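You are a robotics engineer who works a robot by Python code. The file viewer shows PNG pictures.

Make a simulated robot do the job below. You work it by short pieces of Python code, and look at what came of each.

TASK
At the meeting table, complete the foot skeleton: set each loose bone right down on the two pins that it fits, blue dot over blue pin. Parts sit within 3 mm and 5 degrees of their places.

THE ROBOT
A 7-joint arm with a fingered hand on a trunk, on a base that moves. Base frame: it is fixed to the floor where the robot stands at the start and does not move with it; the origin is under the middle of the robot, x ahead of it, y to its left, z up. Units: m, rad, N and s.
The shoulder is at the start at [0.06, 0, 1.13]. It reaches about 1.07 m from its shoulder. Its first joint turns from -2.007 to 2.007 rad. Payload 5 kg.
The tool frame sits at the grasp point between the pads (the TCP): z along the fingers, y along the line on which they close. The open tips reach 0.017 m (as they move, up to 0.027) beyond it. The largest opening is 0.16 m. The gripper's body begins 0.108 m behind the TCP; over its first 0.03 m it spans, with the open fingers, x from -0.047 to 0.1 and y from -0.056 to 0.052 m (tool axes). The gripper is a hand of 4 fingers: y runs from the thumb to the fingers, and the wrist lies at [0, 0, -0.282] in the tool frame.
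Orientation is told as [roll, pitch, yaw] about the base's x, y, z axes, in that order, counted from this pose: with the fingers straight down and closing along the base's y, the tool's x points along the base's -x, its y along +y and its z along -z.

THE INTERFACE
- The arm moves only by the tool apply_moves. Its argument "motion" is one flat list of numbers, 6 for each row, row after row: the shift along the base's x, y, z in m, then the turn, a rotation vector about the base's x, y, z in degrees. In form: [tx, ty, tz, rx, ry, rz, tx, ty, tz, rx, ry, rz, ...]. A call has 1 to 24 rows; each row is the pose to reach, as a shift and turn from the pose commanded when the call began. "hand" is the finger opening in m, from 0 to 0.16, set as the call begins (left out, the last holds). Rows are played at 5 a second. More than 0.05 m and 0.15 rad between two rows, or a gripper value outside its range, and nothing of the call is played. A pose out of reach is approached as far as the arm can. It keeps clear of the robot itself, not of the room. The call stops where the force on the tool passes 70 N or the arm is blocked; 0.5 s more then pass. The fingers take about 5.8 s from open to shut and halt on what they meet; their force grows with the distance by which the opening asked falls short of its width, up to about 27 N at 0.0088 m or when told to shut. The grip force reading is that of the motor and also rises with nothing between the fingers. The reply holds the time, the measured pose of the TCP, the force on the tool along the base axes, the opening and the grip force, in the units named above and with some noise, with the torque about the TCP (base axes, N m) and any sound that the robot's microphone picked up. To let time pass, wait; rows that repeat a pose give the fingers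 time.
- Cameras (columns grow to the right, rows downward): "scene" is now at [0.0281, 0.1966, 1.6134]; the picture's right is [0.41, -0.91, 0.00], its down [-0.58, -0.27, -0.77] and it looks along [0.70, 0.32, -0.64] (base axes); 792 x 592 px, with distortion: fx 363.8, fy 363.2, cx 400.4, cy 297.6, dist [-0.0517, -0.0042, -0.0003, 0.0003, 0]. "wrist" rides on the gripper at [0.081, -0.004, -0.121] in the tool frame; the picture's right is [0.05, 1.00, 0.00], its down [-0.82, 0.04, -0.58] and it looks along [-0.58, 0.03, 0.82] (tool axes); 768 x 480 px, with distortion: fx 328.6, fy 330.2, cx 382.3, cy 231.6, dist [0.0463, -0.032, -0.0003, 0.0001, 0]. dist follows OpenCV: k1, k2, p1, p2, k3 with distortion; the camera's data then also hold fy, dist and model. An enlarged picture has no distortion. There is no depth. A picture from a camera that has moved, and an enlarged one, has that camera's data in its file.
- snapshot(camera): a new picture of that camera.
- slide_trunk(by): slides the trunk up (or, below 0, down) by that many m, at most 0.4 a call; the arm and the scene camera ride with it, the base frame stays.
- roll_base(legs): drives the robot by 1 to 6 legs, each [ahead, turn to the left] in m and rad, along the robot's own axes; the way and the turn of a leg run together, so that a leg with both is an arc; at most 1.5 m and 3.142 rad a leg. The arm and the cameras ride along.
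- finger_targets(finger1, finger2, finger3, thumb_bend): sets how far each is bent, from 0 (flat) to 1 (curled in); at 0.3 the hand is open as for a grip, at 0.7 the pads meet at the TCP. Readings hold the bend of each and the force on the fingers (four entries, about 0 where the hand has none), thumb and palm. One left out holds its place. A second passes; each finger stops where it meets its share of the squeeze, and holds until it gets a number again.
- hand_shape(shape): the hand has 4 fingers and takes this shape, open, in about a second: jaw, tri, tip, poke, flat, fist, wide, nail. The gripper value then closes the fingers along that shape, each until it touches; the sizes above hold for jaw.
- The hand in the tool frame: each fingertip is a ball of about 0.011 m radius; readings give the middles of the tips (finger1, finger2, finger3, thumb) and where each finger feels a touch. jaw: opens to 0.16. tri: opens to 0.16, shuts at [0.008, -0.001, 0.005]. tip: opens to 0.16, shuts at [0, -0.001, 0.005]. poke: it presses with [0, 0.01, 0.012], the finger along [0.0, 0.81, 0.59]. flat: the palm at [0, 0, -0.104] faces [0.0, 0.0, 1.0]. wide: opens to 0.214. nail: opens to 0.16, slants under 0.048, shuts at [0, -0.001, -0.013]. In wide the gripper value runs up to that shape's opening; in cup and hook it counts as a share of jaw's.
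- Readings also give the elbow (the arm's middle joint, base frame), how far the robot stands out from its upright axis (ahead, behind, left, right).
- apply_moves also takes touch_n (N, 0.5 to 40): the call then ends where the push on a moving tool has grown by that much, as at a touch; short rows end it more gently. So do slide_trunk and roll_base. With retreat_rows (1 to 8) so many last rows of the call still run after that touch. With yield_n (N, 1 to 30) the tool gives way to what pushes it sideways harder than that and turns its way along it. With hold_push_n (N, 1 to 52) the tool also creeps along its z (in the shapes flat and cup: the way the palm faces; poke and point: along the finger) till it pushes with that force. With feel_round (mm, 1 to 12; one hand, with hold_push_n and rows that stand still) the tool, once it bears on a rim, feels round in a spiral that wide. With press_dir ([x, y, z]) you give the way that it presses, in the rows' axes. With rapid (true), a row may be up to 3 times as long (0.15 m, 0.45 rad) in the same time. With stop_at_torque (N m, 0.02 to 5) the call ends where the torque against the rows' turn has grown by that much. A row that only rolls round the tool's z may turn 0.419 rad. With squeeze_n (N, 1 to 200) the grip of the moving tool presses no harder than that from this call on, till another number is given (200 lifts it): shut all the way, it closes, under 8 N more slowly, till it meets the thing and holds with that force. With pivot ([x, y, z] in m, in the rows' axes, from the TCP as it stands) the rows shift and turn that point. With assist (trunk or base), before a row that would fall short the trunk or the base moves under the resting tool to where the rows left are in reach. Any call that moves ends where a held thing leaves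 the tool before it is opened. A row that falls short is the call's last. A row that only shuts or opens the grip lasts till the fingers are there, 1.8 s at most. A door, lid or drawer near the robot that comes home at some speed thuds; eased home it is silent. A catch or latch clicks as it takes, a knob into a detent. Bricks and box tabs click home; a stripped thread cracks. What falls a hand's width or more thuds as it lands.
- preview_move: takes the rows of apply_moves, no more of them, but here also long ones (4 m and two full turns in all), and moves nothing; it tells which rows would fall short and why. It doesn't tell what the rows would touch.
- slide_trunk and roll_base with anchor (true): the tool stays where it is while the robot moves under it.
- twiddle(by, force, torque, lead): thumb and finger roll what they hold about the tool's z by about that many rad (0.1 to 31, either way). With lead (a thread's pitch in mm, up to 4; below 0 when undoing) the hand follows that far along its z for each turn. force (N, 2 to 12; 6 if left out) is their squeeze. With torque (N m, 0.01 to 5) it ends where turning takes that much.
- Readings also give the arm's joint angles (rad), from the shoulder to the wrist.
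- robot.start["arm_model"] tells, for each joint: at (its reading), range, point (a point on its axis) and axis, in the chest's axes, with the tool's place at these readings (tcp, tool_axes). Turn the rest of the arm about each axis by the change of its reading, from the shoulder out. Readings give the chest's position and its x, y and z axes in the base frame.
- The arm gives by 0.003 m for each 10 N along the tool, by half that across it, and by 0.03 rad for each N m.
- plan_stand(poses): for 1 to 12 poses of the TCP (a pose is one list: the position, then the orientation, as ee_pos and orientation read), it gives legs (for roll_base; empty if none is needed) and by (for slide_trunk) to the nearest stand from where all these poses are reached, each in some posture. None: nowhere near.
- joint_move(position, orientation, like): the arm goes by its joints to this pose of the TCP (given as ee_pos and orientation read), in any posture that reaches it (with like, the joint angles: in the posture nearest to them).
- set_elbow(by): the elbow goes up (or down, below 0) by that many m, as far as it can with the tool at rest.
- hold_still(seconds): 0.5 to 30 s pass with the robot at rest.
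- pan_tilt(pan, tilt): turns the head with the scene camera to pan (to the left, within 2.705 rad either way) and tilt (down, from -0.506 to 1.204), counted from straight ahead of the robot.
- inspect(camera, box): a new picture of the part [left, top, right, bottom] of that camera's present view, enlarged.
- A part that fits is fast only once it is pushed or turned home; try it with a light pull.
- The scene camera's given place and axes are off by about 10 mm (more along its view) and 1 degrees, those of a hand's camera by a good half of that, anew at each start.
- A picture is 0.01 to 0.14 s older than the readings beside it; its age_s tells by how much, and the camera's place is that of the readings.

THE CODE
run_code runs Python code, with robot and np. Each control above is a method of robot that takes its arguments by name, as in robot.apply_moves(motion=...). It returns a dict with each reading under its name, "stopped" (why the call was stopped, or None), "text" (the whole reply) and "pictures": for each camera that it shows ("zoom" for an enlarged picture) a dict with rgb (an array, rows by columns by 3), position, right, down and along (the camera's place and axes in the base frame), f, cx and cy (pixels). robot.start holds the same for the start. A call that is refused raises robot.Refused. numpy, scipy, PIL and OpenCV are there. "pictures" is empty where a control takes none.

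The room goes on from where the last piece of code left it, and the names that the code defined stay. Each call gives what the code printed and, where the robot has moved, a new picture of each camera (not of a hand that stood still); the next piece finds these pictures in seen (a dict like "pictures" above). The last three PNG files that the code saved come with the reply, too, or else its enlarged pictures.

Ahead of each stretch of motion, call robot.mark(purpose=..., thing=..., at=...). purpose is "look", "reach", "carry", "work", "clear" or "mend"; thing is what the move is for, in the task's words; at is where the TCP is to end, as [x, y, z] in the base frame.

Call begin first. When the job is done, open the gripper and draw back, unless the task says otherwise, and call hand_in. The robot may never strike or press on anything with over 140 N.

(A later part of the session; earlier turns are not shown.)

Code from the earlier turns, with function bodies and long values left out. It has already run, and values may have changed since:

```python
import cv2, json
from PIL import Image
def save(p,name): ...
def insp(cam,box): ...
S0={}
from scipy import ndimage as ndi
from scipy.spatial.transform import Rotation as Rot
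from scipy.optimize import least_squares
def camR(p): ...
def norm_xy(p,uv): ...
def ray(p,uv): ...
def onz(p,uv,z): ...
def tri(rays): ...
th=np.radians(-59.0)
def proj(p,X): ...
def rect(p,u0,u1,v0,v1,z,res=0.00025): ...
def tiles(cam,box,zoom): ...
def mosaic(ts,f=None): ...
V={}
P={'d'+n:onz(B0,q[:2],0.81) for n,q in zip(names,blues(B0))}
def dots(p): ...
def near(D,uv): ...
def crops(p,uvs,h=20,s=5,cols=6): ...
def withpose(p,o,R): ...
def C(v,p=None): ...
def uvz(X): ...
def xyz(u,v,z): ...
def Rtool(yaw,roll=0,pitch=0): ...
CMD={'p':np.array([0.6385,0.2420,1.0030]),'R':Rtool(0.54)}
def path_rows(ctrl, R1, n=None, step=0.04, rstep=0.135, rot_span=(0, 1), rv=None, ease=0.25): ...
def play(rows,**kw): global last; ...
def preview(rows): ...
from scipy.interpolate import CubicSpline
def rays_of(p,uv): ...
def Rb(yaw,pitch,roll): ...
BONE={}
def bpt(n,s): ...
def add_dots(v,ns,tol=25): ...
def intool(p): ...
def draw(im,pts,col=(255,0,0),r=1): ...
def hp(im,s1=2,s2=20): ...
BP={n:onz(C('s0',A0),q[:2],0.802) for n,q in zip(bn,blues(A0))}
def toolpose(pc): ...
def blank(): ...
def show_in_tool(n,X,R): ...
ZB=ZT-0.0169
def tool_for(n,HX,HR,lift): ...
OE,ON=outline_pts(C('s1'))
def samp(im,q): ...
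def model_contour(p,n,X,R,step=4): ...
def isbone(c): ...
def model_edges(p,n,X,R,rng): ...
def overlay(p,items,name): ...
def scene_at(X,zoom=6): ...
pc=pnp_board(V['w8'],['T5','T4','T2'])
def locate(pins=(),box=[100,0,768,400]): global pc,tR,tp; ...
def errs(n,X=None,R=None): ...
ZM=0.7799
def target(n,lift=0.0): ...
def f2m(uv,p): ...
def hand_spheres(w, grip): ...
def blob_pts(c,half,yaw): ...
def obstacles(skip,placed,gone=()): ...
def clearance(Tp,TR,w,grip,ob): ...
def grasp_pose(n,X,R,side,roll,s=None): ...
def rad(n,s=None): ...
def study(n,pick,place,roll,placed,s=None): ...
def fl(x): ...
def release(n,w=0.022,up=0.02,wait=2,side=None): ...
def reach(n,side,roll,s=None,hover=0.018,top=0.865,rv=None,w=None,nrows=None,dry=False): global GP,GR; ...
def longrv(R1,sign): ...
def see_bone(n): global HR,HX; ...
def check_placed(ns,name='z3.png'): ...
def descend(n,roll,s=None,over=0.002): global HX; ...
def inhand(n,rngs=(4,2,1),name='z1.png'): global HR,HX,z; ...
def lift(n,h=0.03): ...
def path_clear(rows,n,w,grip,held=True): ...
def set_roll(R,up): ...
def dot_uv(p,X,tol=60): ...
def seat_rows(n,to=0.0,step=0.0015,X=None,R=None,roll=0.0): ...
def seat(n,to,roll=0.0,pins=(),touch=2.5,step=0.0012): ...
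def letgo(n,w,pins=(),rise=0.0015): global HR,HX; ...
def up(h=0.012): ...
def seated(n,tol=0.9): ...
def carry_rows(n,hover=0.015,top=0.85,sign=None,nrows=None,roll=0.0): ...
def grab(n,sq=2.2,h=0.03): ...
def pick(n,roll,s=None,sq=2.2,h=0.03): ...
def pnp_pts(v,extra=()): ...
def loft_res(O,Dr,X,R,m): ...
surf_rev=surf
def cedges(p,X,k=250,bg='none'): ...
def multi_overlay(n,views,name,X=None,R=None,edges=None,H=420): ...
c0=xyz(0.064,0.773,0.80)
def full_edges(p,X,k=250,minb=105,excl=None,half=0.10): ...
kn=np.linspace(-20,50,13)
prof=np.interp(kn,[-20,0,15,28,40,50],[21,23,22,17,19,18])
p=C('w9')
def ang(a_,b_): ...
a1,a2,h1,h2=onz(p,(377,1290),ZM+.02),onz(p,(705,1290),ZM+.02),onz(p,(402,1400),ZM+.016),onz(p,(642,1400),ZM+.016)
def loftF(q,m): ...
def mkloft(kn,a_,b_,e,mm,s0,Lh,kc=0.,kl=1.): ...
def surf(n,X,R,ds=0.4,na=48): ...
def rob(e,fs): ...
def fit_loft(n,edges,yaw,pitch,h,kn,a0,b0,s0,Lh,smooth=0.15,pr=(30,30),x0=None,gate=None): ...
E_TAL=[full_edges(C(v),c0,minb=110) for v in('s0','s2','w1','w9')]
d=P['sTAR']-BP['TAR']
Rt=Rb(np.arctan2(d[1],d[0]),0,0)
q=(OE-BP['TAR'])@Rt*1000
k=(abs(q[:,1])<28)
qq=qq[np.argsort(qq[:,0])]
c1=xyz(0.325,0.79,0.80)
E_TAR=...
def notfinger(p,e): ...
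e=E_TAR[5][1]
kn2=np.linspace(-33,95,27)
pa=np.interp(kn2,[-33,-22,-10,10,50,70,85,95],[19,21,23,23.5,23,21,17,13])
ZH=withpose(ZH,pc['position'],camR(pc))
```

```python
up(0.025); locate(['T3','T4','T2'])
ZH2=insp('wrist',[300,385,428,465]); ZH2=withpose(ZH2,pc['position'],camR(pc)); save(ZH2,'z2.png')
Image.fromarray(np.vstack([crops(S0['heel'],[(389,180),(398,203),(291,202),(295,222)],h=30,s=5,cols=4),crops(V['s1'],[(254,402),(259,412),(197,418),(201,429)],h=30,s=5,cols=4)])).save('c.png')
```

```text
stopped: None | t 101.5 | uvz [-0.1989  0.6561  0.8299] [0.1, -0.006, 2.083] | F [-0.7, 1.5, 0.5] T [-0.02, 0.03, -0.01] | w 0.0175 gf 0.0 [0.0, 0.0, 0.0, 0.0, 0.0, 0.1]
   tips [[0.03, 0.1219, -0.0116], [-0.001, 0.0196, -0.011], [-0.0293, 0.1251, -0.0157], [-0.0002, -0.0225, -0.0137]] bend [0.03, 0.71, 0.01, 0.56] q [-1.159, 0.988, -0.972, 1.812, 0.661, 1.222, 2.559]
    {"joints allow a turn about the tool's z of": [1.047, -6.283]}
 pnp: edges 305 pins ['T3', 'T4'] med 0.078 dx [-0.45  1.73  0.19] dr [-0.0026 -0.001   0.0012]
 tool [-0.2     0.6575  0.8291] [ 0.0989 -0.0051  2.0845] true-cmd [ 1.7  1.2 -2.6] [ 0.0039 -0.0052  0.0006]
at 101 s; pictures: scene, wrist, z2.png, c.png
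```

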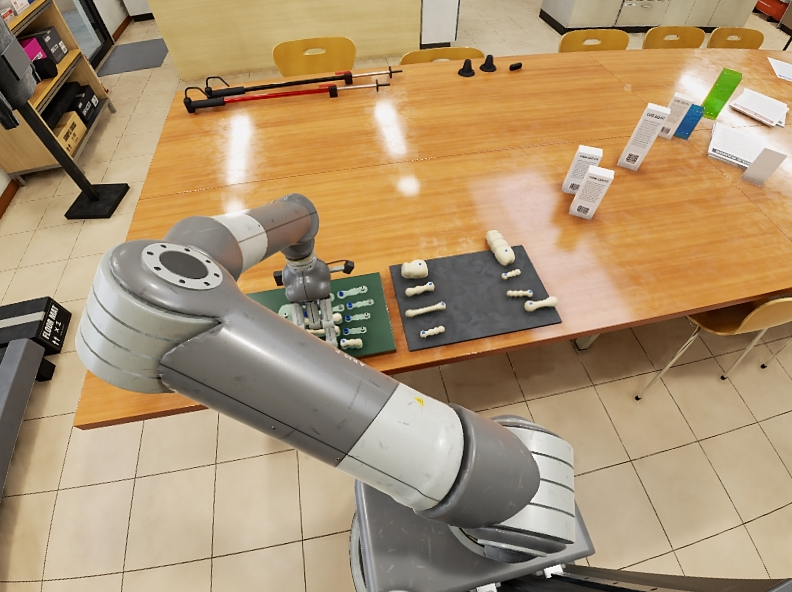

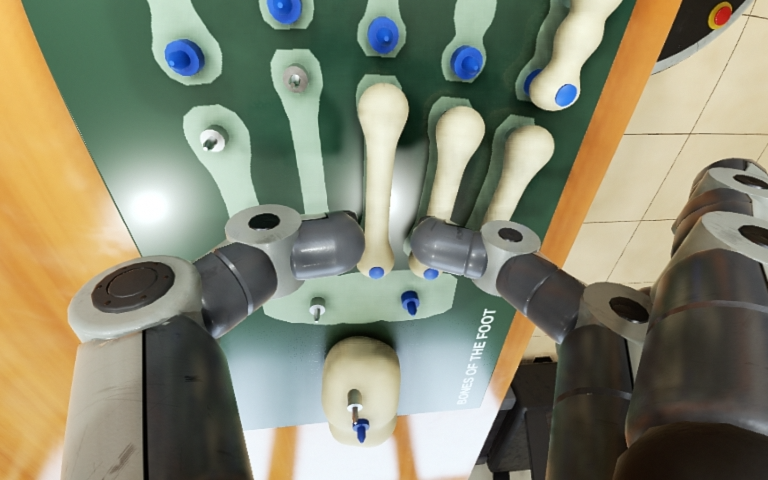

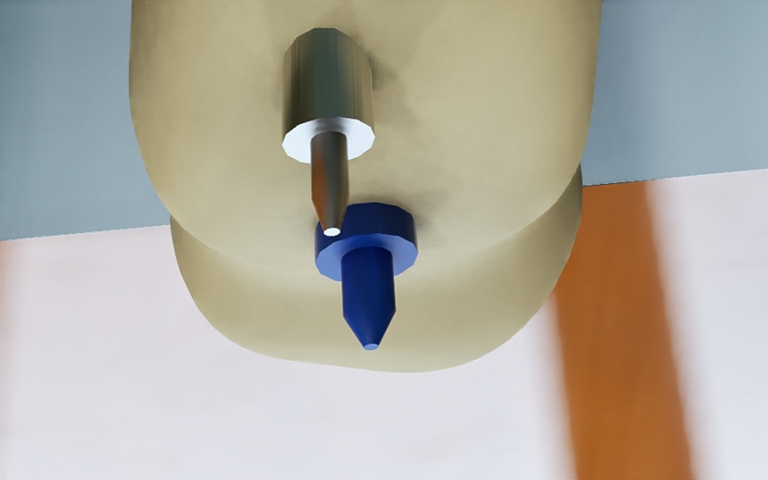

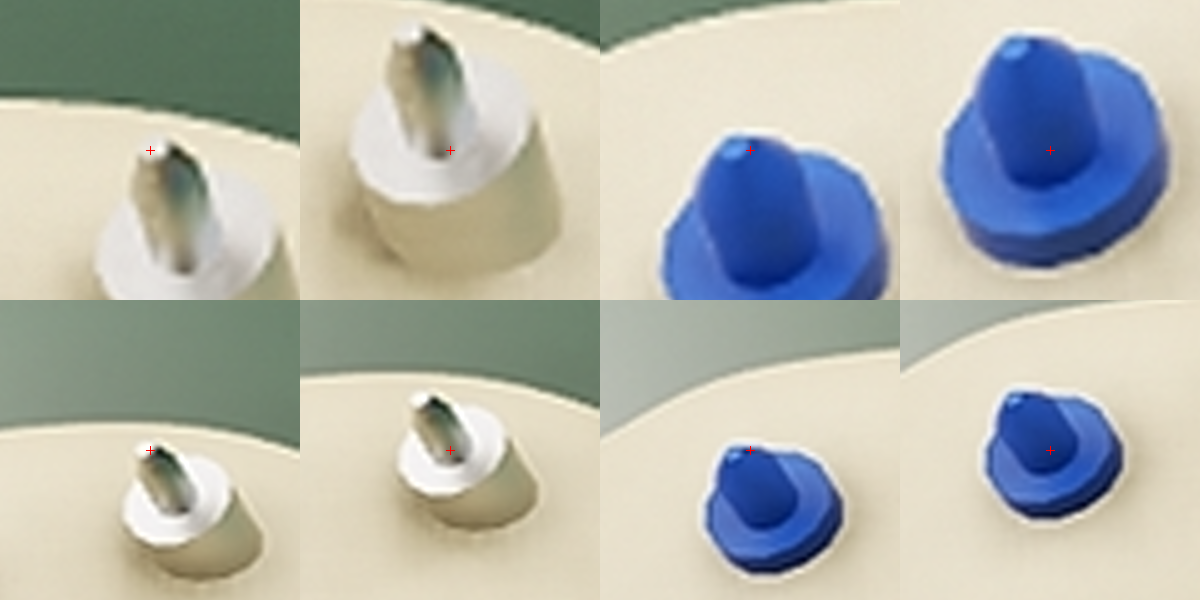

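```python
hs=C('s0',S0['heel'])
sT,e1=tri([ray(hs,(390.2,179.6)),ray(C('s1'),(253.6,401.8)),ray(ZH2,(332,232)),ray(ZH,(340.5,429))]); print(uvz(sT),np.round(e1,5))
sC,e1=tri([ray(hs,(396.4,198.8)),ray(ZH2,(328.5,141))]); print(uvz(sC),np.round(e1,5))
bT,e1=tri([ray(hs,(288,201.8)),ray(C('s1'),(194.2,419)),ray(ZH2,(371,346.5))]); print(uvz(bT),np.round(e1,5))
bC,e1=tri([ray(hs,(294.4,219.8)),ray(ZH2,(366,257))]); print(uvz(bC),np.round(e1,5))
P['sTAL']=np.r_[((sT+sC)/2)[:2],sT[2]]; BP['TAL']=np.r_[((bT+bC)/2)[:2],(sC[2]+bC[2])/2-0.0078]
print('spacing',np.linalg.norm((P['sTAL']-BP['TAL'])[:2]),ang(BP['TAL'],P['sTAL']))
Q=surf('TAL',np.zeros(3),np.eye(3)).reshape(-1,3)*1000
for s in(6,9,12,15):
    k=abs(Q[:,0]-s)<0.5; q=Q[k&(Q[:,1]>0)&(Q[:,2]>0)]; q=q[np.argsort(q[:,2])]; print(s,np.interp(np.array([10,14,18,22,26])-BONE['TAL']['hb']*1000,q[:,2],q[:,1]).round(1))
G=bpt('TAL',10); GR=Rtool(th+np.radians(176.2-360)); Qn=(surf('T1',BONE['T1']['X'],BONE['T1']['R']).reshape(-1,3)-np.r_[G[:2],ZM])@GR*1000
for hgt in(15,17,19,21):
  for w in (56,58):
    c=np.array([0,w/2+11,-hgt])+np.linspace(0,1,10)[:,None]*[0,15,-23]; print(hgt,w,(np.linalg.norm(c[:,None]-Qn[None],axis=2).min()-11).round(1),end=' | ')
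p0=CMD['p']; rows=path_rows([p0+[0,0,0.05],[G[0],G[1],0.895],[G[0],G[1],0.845]],GR,n=19,ease=0.3,rot_span=(0.05,0.9)); preview(rows)
```

```text
[-0.339   0.6738  0.8448] [0.0001 0.0002 0.0001 0.0001]
[-0.3391  0.6738  0.8353] [0.0001 0.0001]
[-0.3667  0.6699  0.8447] [0.0002 0.0003 0.0001]
[-0.3671  0.6701  0.8351] [0.0003 0.0003]
spacing 0.028116492649399638 7.7
6 [25.5 25.4 25.2 24.5 23.1]
9 [24.7 24.6 24.4 23.8 22.5]
12 [24.1 24.1 23.8 23.2 21.9]
15 [23.5 23.4 23.1 22.4 20.7]
15 56 4.2 | 15 58 3.3 | 17 56 5.3 | 17 58 4.5 | 19 56 6.3 | 19 58 5.5 | 21 56 7.5 | 21 58 6.6 | every row is in reach
fingertips at the last pose, as now bent (base frame): [[0.605, 0.257, 0.855], [0.682, 0.33, 0.854], [0.575, 0.309, 0.858], [0.719, 0.35, 0.857]]
at 101 s; pictures: scene, wrist
```

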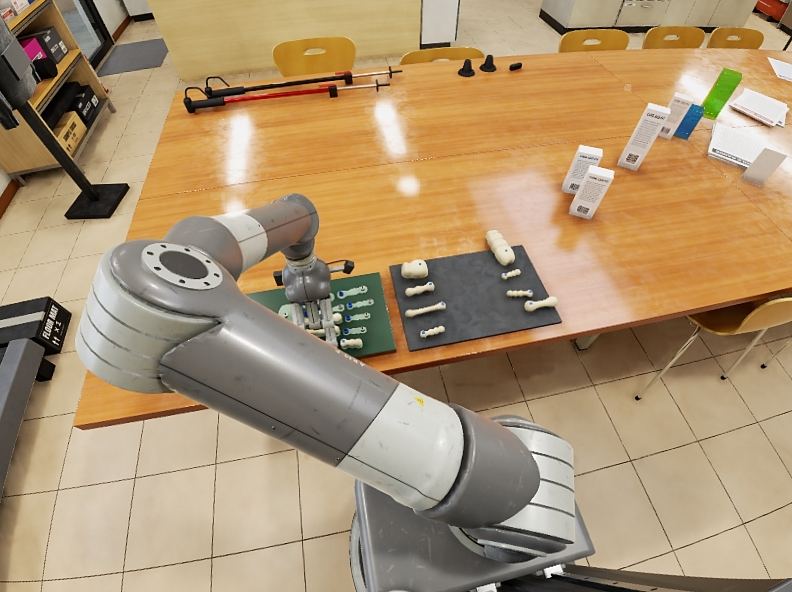

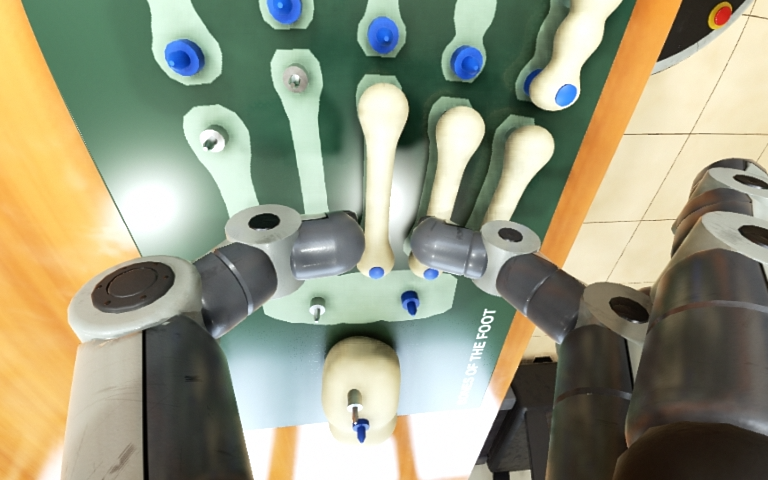

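```python
robot.mark(purpose='reach',thing='loose bone (talus)',at=fl([G[0],G[1],ZM+0.021]))
mid=xyz(0.035,0.765,0.89)
r=play(path_rows([CMD['p']+[0,0,0.045],mid],GR,ease=0.25))
r=robot.hand_shape(shape='tip')
r=play(path_rows([[G[0],G[1],0.88],[G[0],G[1],0.84]],GR,n=16,ease=0.15),hand=0.061,squeeze_n=200)
V['wa']=mosaic(tiles('wrist',[100,0,768,440],3.5))
add_dots('wa',['TAL','T1'],tol=40)
z=insp('wrist',[220,50,560,290]); save(z,'z1.png')
```

```text
stopped: None | t 104.0 | uvz [0.0359 0.7657 0.8886] [0.003, 0.0, 2.045] | F [0.3, -1.2, 0.4] T [0.01, 0.0, 0.0] | w 0.0175 gf 0.0 [0.0, 0.0, 0.1, 0.1, 0.0, 0.0]
   tips [[0.03, 0.1219, -0.0116], [-0.001, 0.0196, -0.011], [-0.0298, 0.1241, -0.0147], [-0.0002, -0.0225, -0.0137]] bend [0.03, 0.71, 0.02, 0.56] q [-0.707, 0.935, -1.021, 1.702, 0.565, 1.243, 2.234]
    {"joints allow a turn about the tool's z of": [1.571, -6.283]}
stopped: None | t 108.3 | uvz [0.0685 0.7732 0.8378] [0.003, 0.0, 2.044] | F [-0.2, -0.6, 0.3] T [0.01, -0.01, -0.02] | w 0.0601 gf 0.1 [0.1, 0.0, 0.0, 0.0, 0.1, 0.0]
   tips [[0.0295, 0.1246, -0.0147], [0.0004, 0.0402, 0.0063], [-0.0298, 0.1193, -0.0108], [-0.0004, -0.0431, 0.0043]] bend [0.03, 0.55, 0.04, 0.55] q [-0.602, 1.019, -0.958, 1.669, 0.649, 1.178, 2.178]
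    {"joints allow a turn about the tool's z of": [1.396, -6.283]}
TAL [-2.7 -0.8]; T1 [ 0.9 -0.4];
at 108 s; pictures: scene, wrist, z1.png
```

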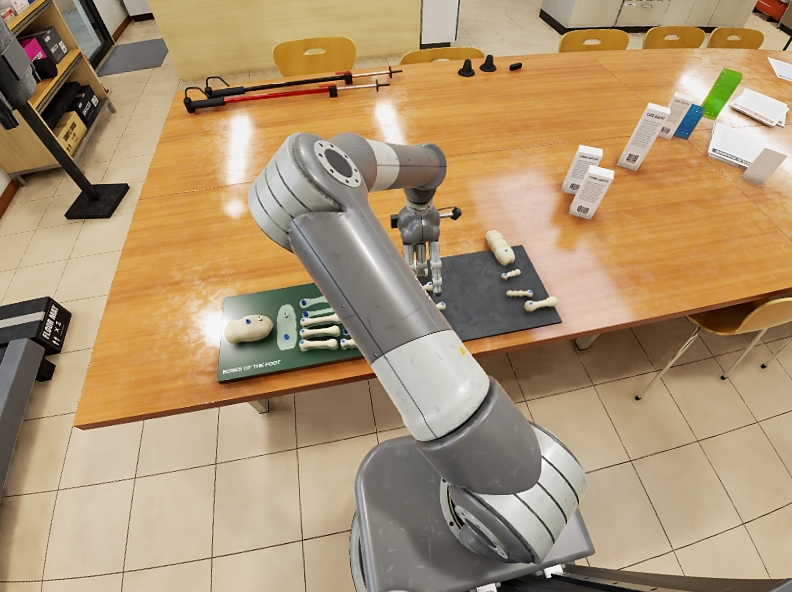

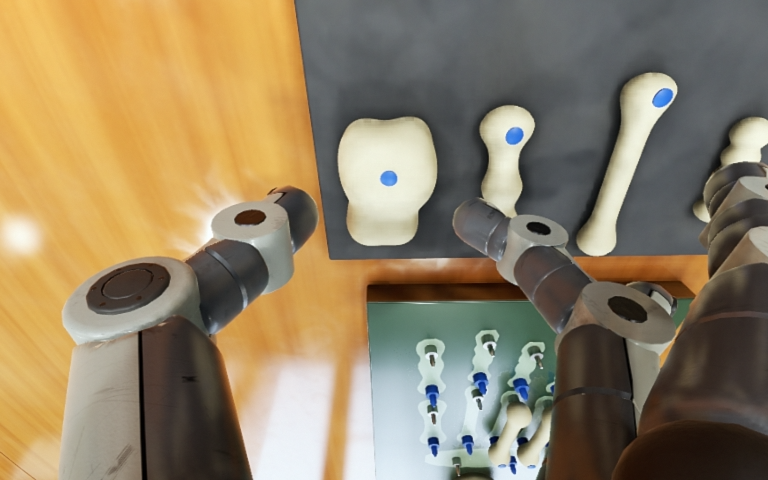

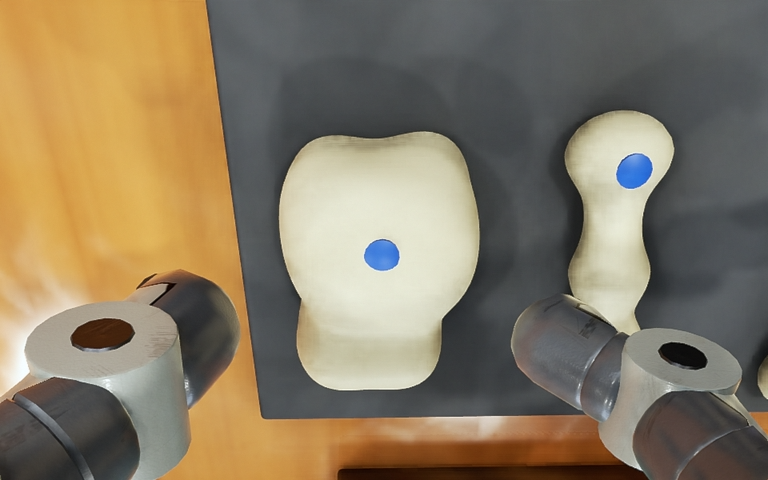

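```python
add_dots('wa',['M2'],tol=40); pnp_pts('wa',[(n,BONE[n]['X'],BONE[n]['R']) for n in('M2','T1')])
p=C('wa'); ims=[]
for zz,v in((0.010,'wa'),(0.010,'w1')):
    im=rect(C(v),0.005,0.125,0.725,0.825,ZM+zz,res=0.0002); du=uvz(P['dTAL']); c=np.array([(du[0]-0.005)/0.0002,(0.825-du[1])/0.0002])
    for a_,col in((176.2,(255,0,0)),(180,(0,160,0))):
        d=np.array([np.cos(np.radians(a_)),-np.sin(np.radians(a_))]); nn=np.array([-d[1],d[0]]); draw(im,c+np.arange(-130,290,4)[:,None]*d,col)
        for s_ in(-21,50): draw(im,c+s_*5*d+np.arange(-140,140,4)[:,None]*nn,col)
    ims.append(im)
Image.fromarray(np.hstack(ims)).save('a.png')
Ea=full_edges(p,c0,k=500); Xs=np.array([onz(p,e,ZM+0.01) for e in Ea[1]]); q=(Xs-P['dTAL'])@Rb(th+np.pi,0,0)*1000
for s_ in range(-16,56,4):
    l_=q[(abs(q[:,0]-s_)<1)&(q[:,1]>3),1]; r_=q[(abs(q[:,0]-s_)<1)&(q[:,1]<-3),1]
    if len(l_) and len(r_): print(s_,'mid %.2f half %.2f'%((l_.mean()+r_.mean())/2,(l_.mean()-r_.mean())/2))
print(uvz(p['position']))
```

```text
M2 [-0.1 -1.4]; 
wa [-0.0001  0.0001 -0.0005  0.      0.0019  0.0014] [ 0.2  0.2 -2.3 -0.4 -0.5  0.7]
-16 mid -0.15 half 20.61
-12 mid -0.43 half 22.84
-8 mid -0.68 half 24.26
-4 mid -0.56 half 25.47
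0 mid -0.32 half 26.30
4 mid -0.09 half 26.76
8 mid 0.14 half 26.92
12 mid 0.36 half 26.76
16 mid 0.52 half 26.21
20 mid 0.64 half 25.22
24 mid 0.64 half 23.61
28 mid -0.71 half 22.32
32 mid -2.57 half 21.24
36 mid -3.18 half 21.38
40 mid -3.29 half 21.68
44 mid -3.29 half 21.50
48 mid -3.18 half 20.72
52 mid -3.05 half 19.00
[0.1473 0.777  0.9571]
at 108 s; pictures: a.png
```

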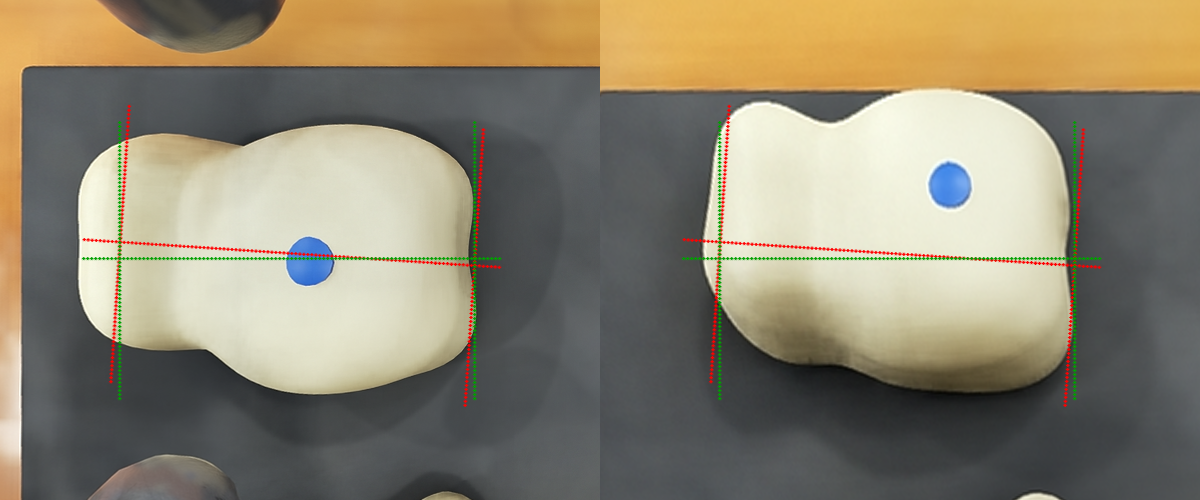

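```python
def loftF(q,m):
    s=np.clip(q[...,0],m['kn'][0],m['kn'][-1]); a_=np.interp(s,m['ss'],m['A']); b_=np.interp(s,m['ss'],m['B']); z_=q[...,2]-np.interp(s,m['ss'],m['Cz']); lo=z_<0
    b_=np.where(lo,np.interp(s,m['ss'],m['Bl']),b_); y_=q[...,1]-(np.interp(s,m['ss'],m['Y']) if 'Y' in m else 0)
    return ((abs(y_)/a_)**m['e']+(abs(z_)/b_)**m['e']+(abs(q[...,0]-m['s0'])/m['Lh'])**m['m'])**(1/m['e'])-1
surf_sym=surf
def surf(n,X,R,ds=0.4,na=48):
    m=BONE[n].get('loft',{})
    if 'Y' not in m: return surf_sym(n,X,R,ds,na)
    Q=surf_sym(n,np.zeros(3),np.eye(3),ds,na); Q[...,1]+=np.interp(Q[...,0]*1000,m['ss'],m['Y'])/1000; return Q@R.T+X
ED=[full_edges(C(v),c0,minb=110) for v in('s0','s2','w1','w9')]+[Ea]
O=np.vstack([rays_of(p,e)[0] for p,e in ED]); Dr=np.vstack([rays_of(p,e)[1] for p,e in ED]); K=len(kn)
def unpT(x):
    R=Rb(x[0],0,0); m=mkloft(kn,x[10:10+K],x[10+K:],x[4],x[5],x[6],x[7],x[8],1.0); m['Y']=x[1]/(1+np.exp(-(m['ss']-x[2])/2.0))+x[9]; return P['dTAL']-R[:,2]*x[3]/1000,R,m
x0=np.r_[th+np.radians(182.5),-5,24,19,3,7,15,35.5,0.6,0.01,prof*1.08,prof*0.8]; k=np.ones(len(O),bool)
def f(x):
    a_,b_=x[10:10+K],x[10+K:]; X,R,m=unpT(x); return np.r_[rob(loft_res(O[k],Dr[k],X,R,m),0.2),np.diff(a_,2)*.08,np.diff(b_/a_)*8,(x[5]-8)*0.1,x[8]-.5,x[9]*2,(x[3]-19)*0.5,loftF(np.array([[0,0,x[3]-.3]]),m)*20]
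for it in range(3):
    s=least_squares(f,x0,x_scale=np.r_[.01,.3,.5,.3,.1,.5,.3,.3,.1,.1,np.ones(2*K)*.3],max_nfev=30); x0=s.x; e=loft_res(O,Dr,*unpT(x0)); k=abs(e)<(1.5,0.9,0.9)[it]
X,R,m=unpT(x0); BONE['TAL']=dict(X=X,R=R,loft=m,h=x0[3],com=13.,hb=X[2]-ZM)
print('yaw',np.degrees(x0[0]-th),x0[1:10].round(2),np.median(abs(e)),k.mean()); print(m['a'].round(1),m['b'].round(1))
multi_overlay('TAL',[p for p,e in ED],'a.png')
```

```text
yaw 182.38519809687133 [-4.5  25.24 20.9   2.98 15.66 15.64 34.88  0.87 -0.23] 0.1555447552485862 0.94021101992966
[23.6 22.5 24.3 25.2 25.4 24.9 23.1 21.7 20.6 20.8 20.5 17.3  7.3] [16.8 17.4 18.6 19.5 20.  20.  19.7 17.6 16.4 17.9 18.3 16.9  7.5]
at 108 s; pictures: a.png
```

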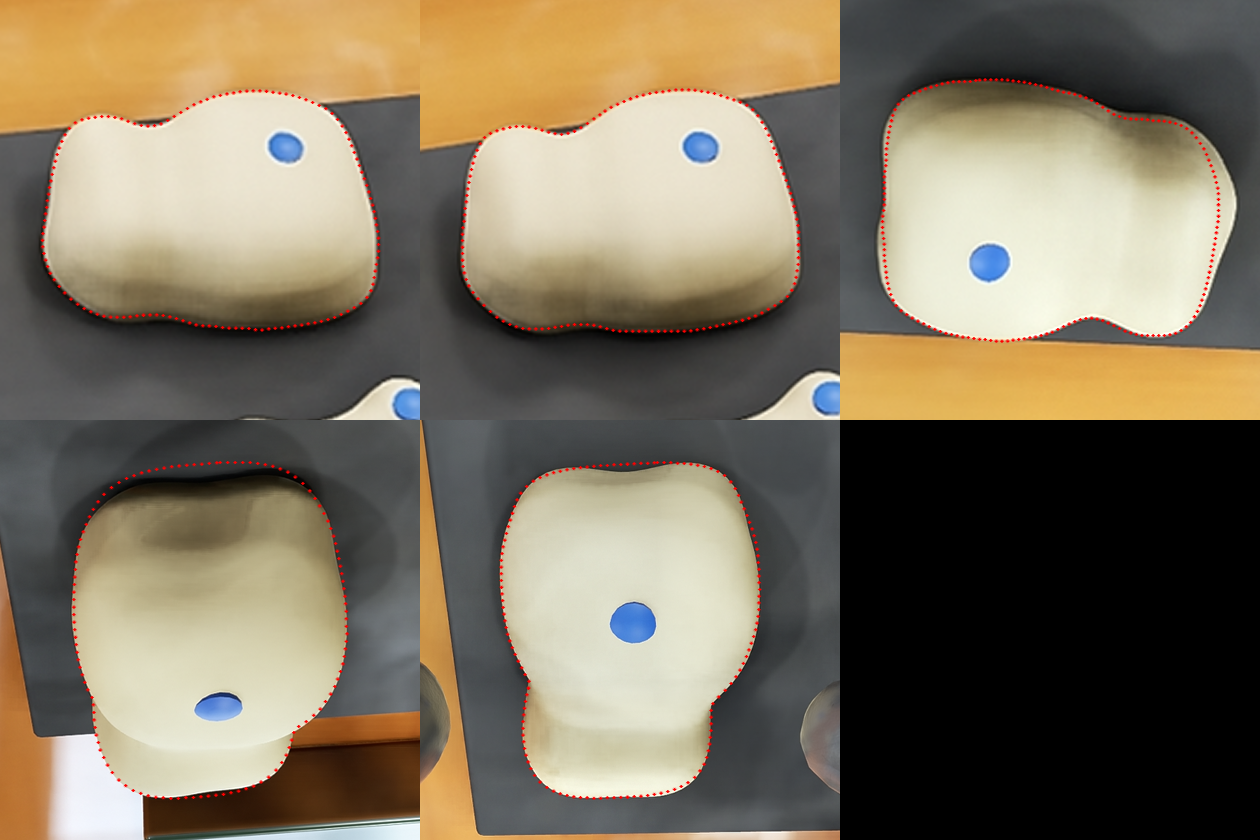

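```python
tp,tR=toolpose(C('wa')); print('true-cmd',(tp-CMD['p'])*1000,Rot.from_matrix(tR@CMD['R'].T).as_rotvec())
G=bpt('TAL',8); GR=Rtool(x0[0]-2*np.pi); GP=np.r_[G[:2],ZM+0.022]-GR@[0,-0.0005,0]
d=GP-tp; rv=np.degrees(Rot.from_matrix(GR@tR.T).as_rotvec()); t=np.array([.1,.25,.45,.65,.82,.94,1]); a_=np.minimum(1,np.arange(1,8)/2)
r=play(np.c_[a_*d[0],a_*d[1],t*d[2],a_[:,None]*rv],touch_n=4)
V['wb']=mosaic(tiles('wrist',[100,0,768,440],3.5)); add_dots('wb',['TAL','T1','M2'],tol=40); pnp_pts('wb',[(n,BONE[n]['X'],BONE[n]['R']) for n in('M2','T1')])
tp,tR=toolpose(C('wb')); HX,HR=tR.T@(BONE['TAL']['X']-tp),tR.T@BONE['TAL']['R']; show_in_tool('TAL',HX,HR)
REF={}
def make_ref(n,box,excl=None):
    p=intool(insp('wrist',box)); m=BONE[n]['loft']; _,e=full_edges(p,HX+HR[:,0]*0.01,k=400,minb=120,half=0.2)
    c,nn=model_contour(p,n,HX,HR); i=np.linalg.norm(e[:,None]-c[None],axis=2).argmin(1); t=np.roll(e,-2,0)-np.roll(e,2,0); ln=np.linalg.norm(t,axis=1); t/=ln[:,None]; n2=np.c_[-t[:,1],t[:,0]]; n2*=np.sign((n2*nn[i]).sum(1))[:,None]
    O,Dr=rays_of(p,e); ok=(abs(loft_res(O,Dr,HX,HR,m))<2.0)&(ln<2*np.median(ln))
    o=(O-HX)@HR*1000; d=Dr@HR; q=o[:,None]+np.arange(60,260,0.5)[None,:,None]*d[:,None]; q=q[np.arange(len(q)),loftF(q,m).argmin(1)]/1000
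    if excl is not None: ok&=~excl(q*1000)
    Dd=HX+HR[:,2]*BONE[n]['h']/1000; w=near(dots(p),proj(p,Dd)[0]); o,d=ray(p,w); Dq=o+d*((Dd-o)@d); print('ref dot off',((Dq-Dd)*1000).round(2),'pts',ok.sum())
    REF[n]=dict(q=q[ok],n=n2[ok],dot=HR.T@(Dq-HX),box=box)
def inhand_ref(n,name='z1.png',rngs=(16,6,3)):
    global HX,HR,z
    rf=REF[n]; z=insp('wrist',rf['box']); p=intool(z); im=cv2.GaussianBlur(p['rgb'].astype(np.float32),(0,0),0.8); D=dots(p)
    for w in rngs:
        c=proj(p,rf['q']@HR.T+HX); nn=rf['n']; ds=np.arange(-w-3,w+3.01,0.5); pr=samp(im,c[:,None]+ds[None,:,None]*nn[:,None])
        g=np.linalg.norm(np.gradient(pr,axis=1),axis=2); ib=isbone(pr); sc_=g[:,6:-6]*ib[:,:-12]*(1-0.6*ib[:,12:]); i=np.argmax(sc_,1)+6; ok=sc_.max(1)>3
        J=i[:,None]+np.arange(-3,4); gg=np.take_along_axis(g,J,1); ww=np.maximum(gg-.6*gg.max(1,keepdims=True),0)+1e-9; e=c+nn*((ww*ds[J]).sum(1)/ww.sum(1))[:,None]
        dq=near(D,proj(p,HX+HR@rf['dot'])[0]); cen=HX+HR[:,0]*BONE[n]['com']/1000
        def unp(x): Q=Rot.from_rotvec(x[3:]/50).as_matrix(); return cen+Q@(HX-cen)+x[:3]/1000,Q@HR
        def f(x):
            X,R=unp(x-1); return np.r_[((proj(p,rf['q']@R.T+X)-e)*nn).sum(1)[ok],np.tile(proj(p,X+R@rf['dot'])[0]-dq,15),(x-1)*0.3]
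        s=least_squares(f,np.ones(6),loss='soft_l1' if w>8 else 'cauchy',f_scale=0.7); HX,HR=unp(s.x-1)
    print(' ref fit',ok.sum(),'med px %.2f'%np.median(abs(s.fun[:ok.sum()])),'dot',s.fun[ok.sum():ok.sum()+2].round(2)); show_in_tool(n,HX,HR)
    im=p['rgb'].copy(); draw(im,proj(p,rf['q']@HR.T+HX)[::2]); Image.fromarray(im).save(name)
make_ref('TAL',[240,110,528,290],excl=lambda q:(q[:,0]>-6)&(q[:,0]<30)); inhand_ref('TAL')
```

```text
true-cmd [ 0.9587  1.3169 -2.1906] [-0.0023  0.0026  0.0009]
stopped: None | t 110.5 | uvz [0.0722 0.771  0.8025] [-0.003, 0.001, 2.156] | F [-0.1, -0.2, -0.9] T [0.02, -0.01, 0.03] | w 0.0601 gf 0.0 [0.0, 0.0, 0.0, 0.0, 0.1, 0.0]
   tips [[0.0293, 0.1242, -0.0134], [0.0004, 0.0402, 0.0063], [-0.0296, 0.1222, -0.014], [-0.0004, -0.0431, 0.0043]] bend [0.01, 0.55, 0.03, 0.55] q [-0.567, 1.052, -0.894, 1.679, 0.709, 1.089, 2.068]
    {"joints allow a turn about the tool's z of": [1.396, -6.283]}
TAL [ 2.9 -6.6]; T1 [ 7.8 -5.3]; M2 [ 6.9 -7.6]; 
wb [-0.0001  0.001  -0.0001 -0.0008  0.0008  0.0005] [ 0.4  0.5 -2.2 -0.8  0.1  1. ]
 in tool: blue end [7.4 0.  7.8] com [-5.6 -0.   7.8] axis [-1.    -0.003 -0.001] up [ 0.001 -0.004 -1.   ]
ref dot off [ 0.07 -0.08  0.05] pts 294
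 ref fit 294 med px 0.02 dot [-0.  0.]
 in tool: blue end [7.4 0.  7.8] com [-5.6 -0.   7.8] axis [-1.    -0.003 -0.001] up [ 0.001 -0.004 -1.   ]
at 110 s; pictures: scene, wrist, z1.png
```

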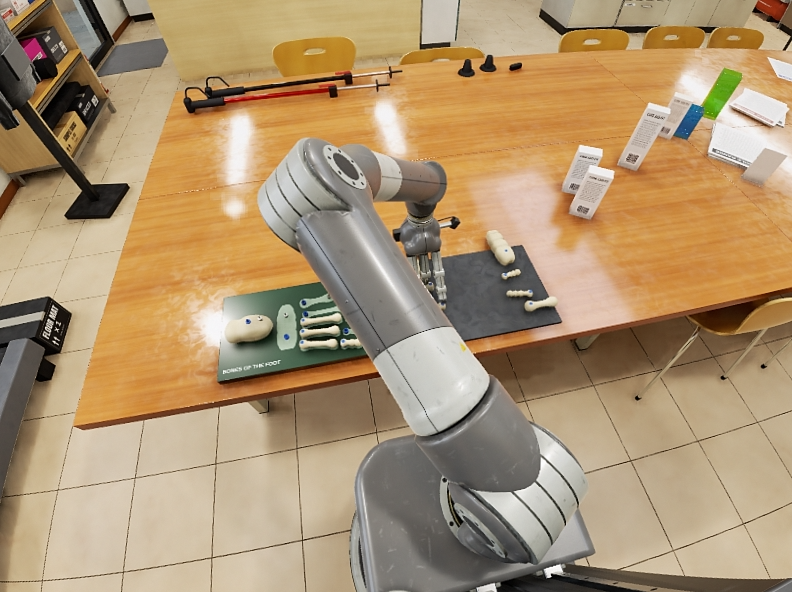

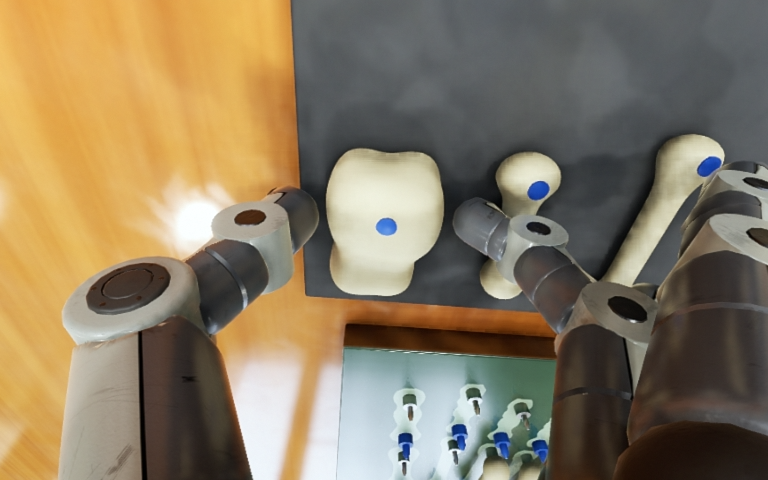

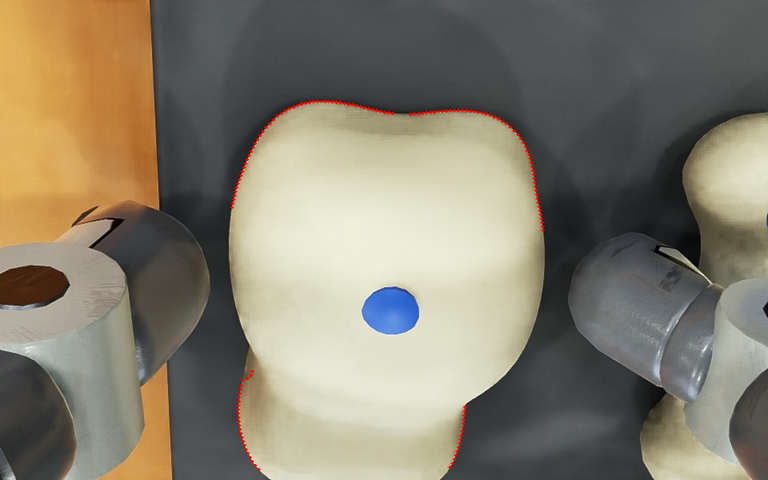

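```python
make_ref('TAL',[224,125,544,325],excl=lambda q:(q[:,0]>-4)&(q[:,0]<30)&(q[:,2]<12)); inhand_ref('TAL')
r=play([[0,0,0,0,0,0]]*5,hand=0.0,squeeze_n=4); inhand_ref('TAL')
Tp,TR=tool_for('TAL',HX,HR,0); robot.mark(purpose='carry',thing='loose bone (talus)',at=fl(Tp))
if min(r['finger forces'][1],r['finger forces'][4])>2:
    rows=np.zeros((4,6)); rows[:,2]=np.array([0.17,0.45,0.75,1])*0.025; r=play(rows); inhand_ref('TAL')
```

```text
ref dot off [ 0.05 -0.09  0.04] pts 389
 ref fit 389 med px 0.02 dot [-0.01  0.01]
 in tool: blue end [7.4 0.  7.8] com [-5.6 -0.   7.8] axis [-1.    -0.003 -0.001] up [ 0.001 -0.004 -1.   ]
stopped: None | t 112.2 | uvz [0.0722 0.771  0.8027] [-0.003, 0.001, 2.156] | F [0.0, 0.2, -0.4] T [0.02, 0.04, -0.01] | w 0.045 gf 3.7 [0.0, 3.8, 0.0, 0.0, 3.6, 0.1]
   tips [[0.0303, 0.1148, -0.0051], [-0.0008, 0.0324, 0.0065], [-0.0296, 0.1066, -0.0022], [0.0006, -0.037, 0.0045]] bend [0.1, 0.59, 0.17, 0.59] q [-0.567, 1.052, -0.894, 1.679, 0.709, 1.089, 2.068]
    {'mean force': [-0.15, -0.06, -0.01], 'touch': [None, [-0.0005, 0.0247, 0.0065], None, [0.0003, -0.0251, 0.0055]], "joints allow a turn about the tool's z of": [1.396, -6.283]}
 ref fit 387 med px 0.06 dot [-0.03  0.01]
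 in tool: blue end [7.4 0.5 8. ] com [-5.6  0.4  7.9] axis [-1.    -0.006 -0.002] up [ 0.002 -0.004 -1.   ]
stopped: None | t 113.3 | uvz [0.0711 0.7713 0.8265] [-0.005, 0.001, 2.157] | F [0.1, 0.0, -1.3] T [0.02, -0.02, 0.04] | w 0.0452 gf 3.8 [0.1, 3.5, 0.0, 0.1, 3.3, 0.0]
   tips [[0.0307, 0.1135, -0.0052], [-0.0004, 0.034, 0.0075], [-0.0298, 0.1067, -0.0011], [0.0006, -0.037, 0.0045]] bend [0.1, 0.58, 0.18, 0.59] q [-0.583, 1.012, -0.92, 1.686, 0.663, 1.122, 2.075]
    {'touch': [None, [0.0, 0.0249, 0.007], None, [0.0003, -0.025, 0.007]], "joints allow a turn about the tool's z of": [1.571, -6.283]}
 ref fit 380 med px 0.21 dot [-0.    0.19]
 in tool: blue end [7.3 0.6 8.1] com [-5.6  0.5  8.6] axis [-0.999 -0.006  0.033] up [-0.033  0.    -0.999]
at 113 s; pictures: scene, wrist, z1.png
```

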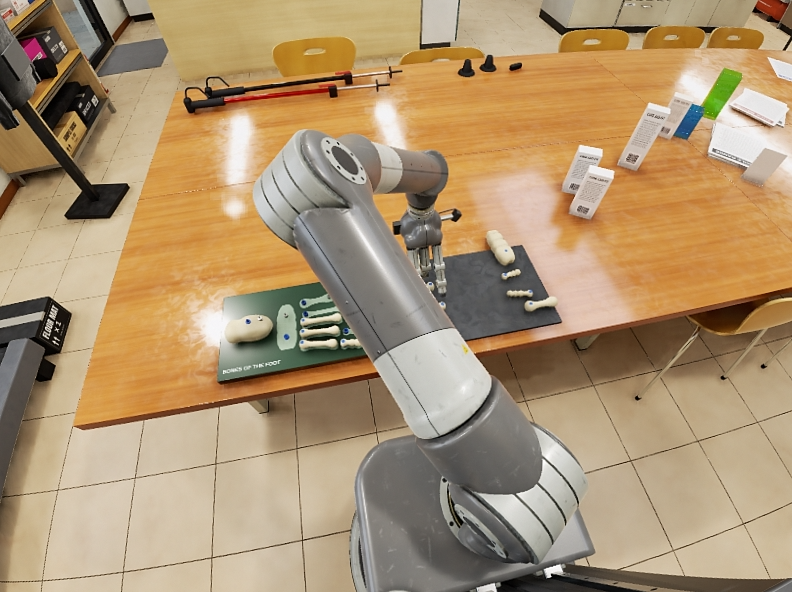

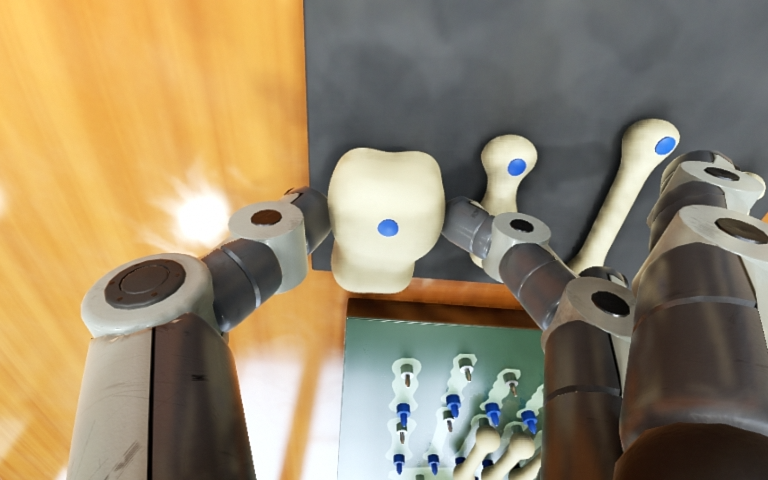

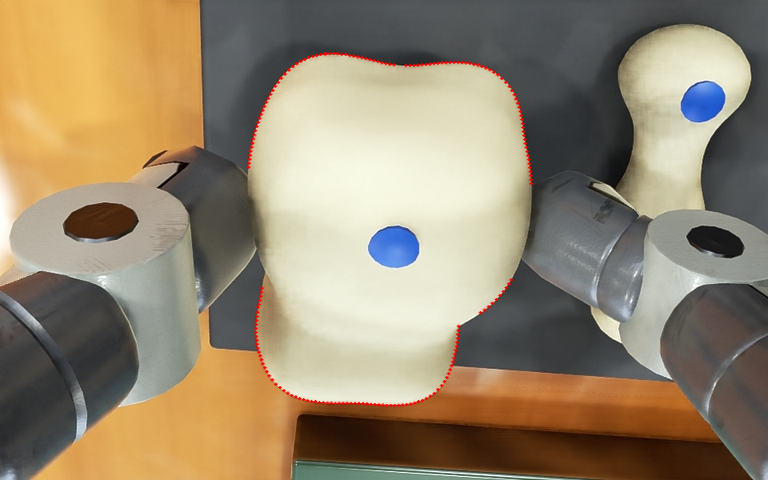

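```python
OFF=np.array([0.0005,0.001,-0.002])
rows=carry_rows('TAL',hover=0.018,top=0.90,sign=1); print(np.abs(np.diff(rows[:,5])).max(),(CMD['p'][2]+rows[:,2]).round(3)); t=robot.preview_move(motion=[float(x) for x in rows.ravel()])['text']; print(t)
if t.startswith('every'):
    r=play(rows,squeeze_n=7); inhand_ref('TAL',rngs=(30,16,6,3)); locate(['M2','M1'],box=[100,100,768,480]); errs('TAL')
    sp=scene_at(tp); overlay(sp,[('TAL',tp+tR@HX,tR@HR)],'z3.png')
```

```text
8.412378270593791 [0.831 0.837 0.847 0.86  0.873 0.885 0.893 0.897 0.898 0.898 0.899 0.899 0.9   0.9   0.9   0.9   0.9   0.899 0.897 0.894 0.89  0.885 0.88  0.878]
every row is in reach
fingertips at the last pose, as now bent (base frame): [[0.459, 0.748, 0.88], [0.416, 0.674, 0.868], [0.491, 0.696, 0.877], [0.362, 0.63, 0.871]]
stopped: None | t 118.4 | uvz [-0.3581  0.6693  0.8751] [0.002, -0.036, -0.893] | F [-0.4, 0.5, -1.6] T [0.0, -0.04, 0.01] | w 0.0458 gf 6.9 [0.0, 6.8, 0.0, 0.0, 6.6, 0.1]
   tips [[0.0301, 0.0962, 0.0041], [-0.0001, 0.0332, 0.0058], [-0.031, 0.0952, 0.0046], [0.0006, -0.037, 0.0045]] bend [0.26, 0.59, 0.26, 0.58] q [-0.85, 0.78, -0.208, 1.501, -0.136, 1.047, 0.19]
    {'touch': [None, [0.0, 0.0255, 0.0054], None, [-0.0002, -0.0251, 0.0055]], "joints allow a turn about the tool's z of": [4.014, -3.665]}
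 ref fit 301 med px 0.18 dot [0.03 0.13]
 in tool: blue end [7.4 0.5 7.6] com [-5.6  0.5  8.1] axis [-0.999 -0.006  0.038] up [-0.038 -0.005 -0.999]
 pnp: edges 373 pins ['M1'] med 0.115 dx [0.43 0.36 1.03] dr [ 0.002   0.0018 -0.0024]
 tool [-0.359   0.6694  0.8753] [ 0.0028 -0.0357 -0.894 ] true-cmd [ 0.1 -0.3 -2.3] [-0.0002 -0.0034 -0.0056]
 hole err mm: blue [ 0.63 -1.03 18.17] silver [ 0.63 -1.16 18.12] rot deg [ 0.5  0.1 -0.3]
at 118 s; pictures: scene, wrist, z1.png, z3.png
```

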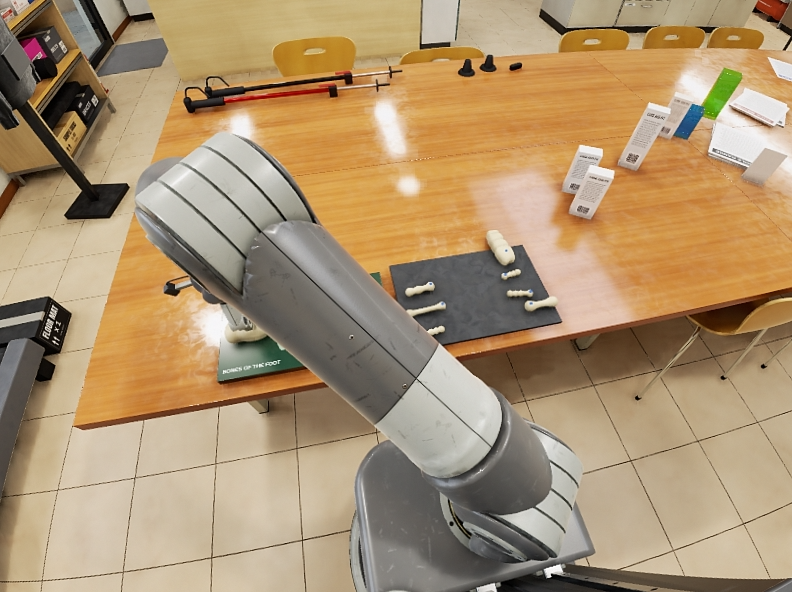

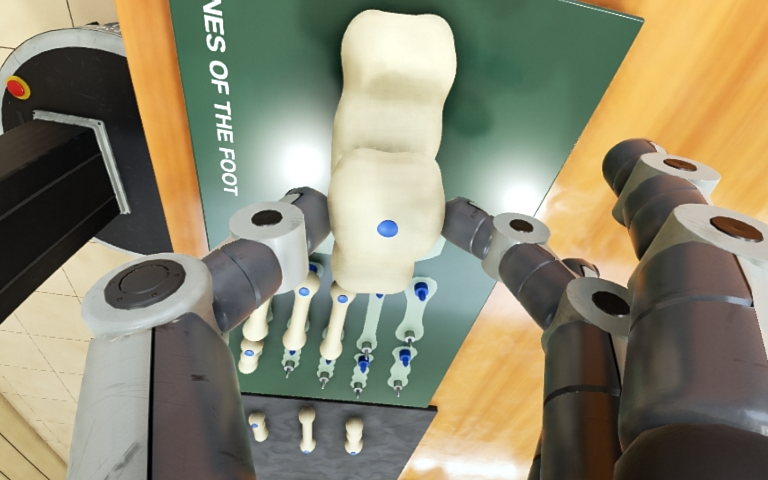

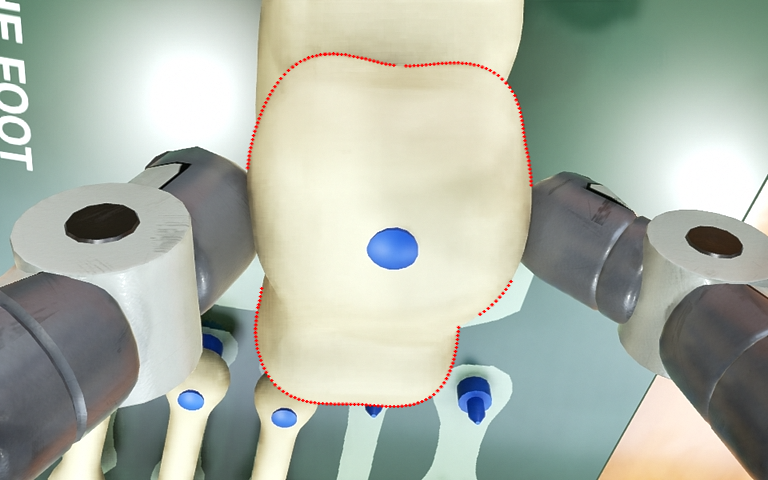

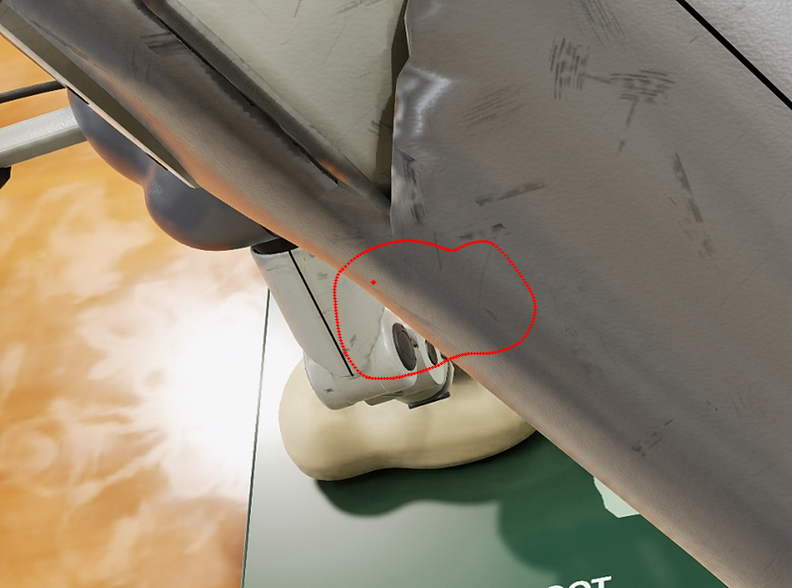

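```python
full=withpose(mosaic(tiles('wrist',[150,0,660,210],3)),pc['position'],camR(pc))
def shift(pa,pb,box,z_=None):
    z_=ZB if z_ is None else z_; m_=0.003; A=hp(rect(pa,box[0]-m_,box[1]+m_,box[2]-m_,box[3]+m_,z_,res=0.0001),4,30); B=hp(rect(pb,*box,z_,res=0.0001),4,30)
    c=cv2.matchTemplate(A,B,cv2.TM_CCOEFF_NORMED); _,mx,_,loc=cv2.minMaxLoc(c); return round((loc[0]-30)*0.1,1),round(-(loc[1]-30)*0.1,1),round(mx,2)
print(uvz(onz(C('s1'),(72,682),ZB)),uvz(onz(C('s1'),(360,630),ZB)))
for box in[(-0.42,-0.37,0.556,0.582),(-0.36,-0.30,0.556,0.582)]: print(shift(C('s1'),full,box),shift(C('s0'),full,box))
print(uvz(onz(full,f2m((643,18.5),full),ZB)))
blank()
```

```text
[-0.4378  0.5716  0.7903] [-0.3052  0.571   0.7903]
(-0.1, 0.1, 0.91) (-0.5, 0.2, 0.92)
(-0.1, 0.1, 0.98) (-0.4, 0.2, 0.99)
[-0.4505  0.7876  0.7903]
at 118 s; pictures: n.png
```

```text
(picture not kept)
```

```python
off=tp-CMD['p']; r=play(seat_rows('TAL',-0.002,step=0.0013),touch_n=3)
inhand_ref('TAL',rngs=(20,6,3)); locate(['M2','M1'],box=[100,100,768,480]); errs('TAL')
if r['stopped']: CMD['p'][2]=tp[2]-off[2]
```

```text
!! stopped; planned end [-0.3601  0.6706  0.8575]
stopped: stopped in row 11: the force on the tool changed by as much as was asked; the commanded pose now lies on the row's line, as far along as the tool got | t 121.0 | uvz [-0.3605  0.6715  0.8646] [-0.006, -0.035, -0.883] | F [-0.8, -0.5, 0.9] T [-0.01, -0.03, 0.02] | w 0.0461 gf 7.5 [0.0, 7.5, 0.0, 0.1, 7.1, 0.0]
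   tips [[0.0301, 0.0962, 0.0041], [-0.0001, 0.0332, 0.0058], [-0.031, 0.0952, 0.0046], [-0.0002, -0.0348, 0.0038]] bend [0.26, 0.59, 0.26, 0.58] q [-0.841, 0.803, -0.199, 1.487, -0.131, 1.04, 0.182]
    {'touch': [None, [0.0007, 0.0251, 0.0057], None, [0.0, -0.0246, 0.0054]], "joints allow a turn about the tool's z of": [4.014, -3.665], 'stopped in row 11': "the force on the tool changed by as much as was asked; the commanded pose now lies on the row's line, as far along as the tool got"}
 ref fit 258 med px 0.28 dot [-0.18  0.07]
 in tool: blue end [7.5 0.6 7.6] com [-5.5  0.6  6.7] axis [-0.998  0.001 -0.066] up [ 0.066 -0.005 -0.998]
 pnp: edges 386 pins ['M2', 'M1'] med 0.116 dx [-0.37  0.5  -0.45] dr [0.0029 0.0008 0.0004]
 tool [-0.361   0.6707  0.8646] [-0.0048 -0.0334 -0.8837] true-cmd [-0.4  0.8  7.1] [ 0.0036 -0.0013 -0.0002]
 hole err mm: blue [0.12 0.31 7.61] silver [-0.02  0.65 10.4 ] rot deg [ 0.  -5.7  0.7]
at 121 s; pictures: scene, wrist, z1.png
```

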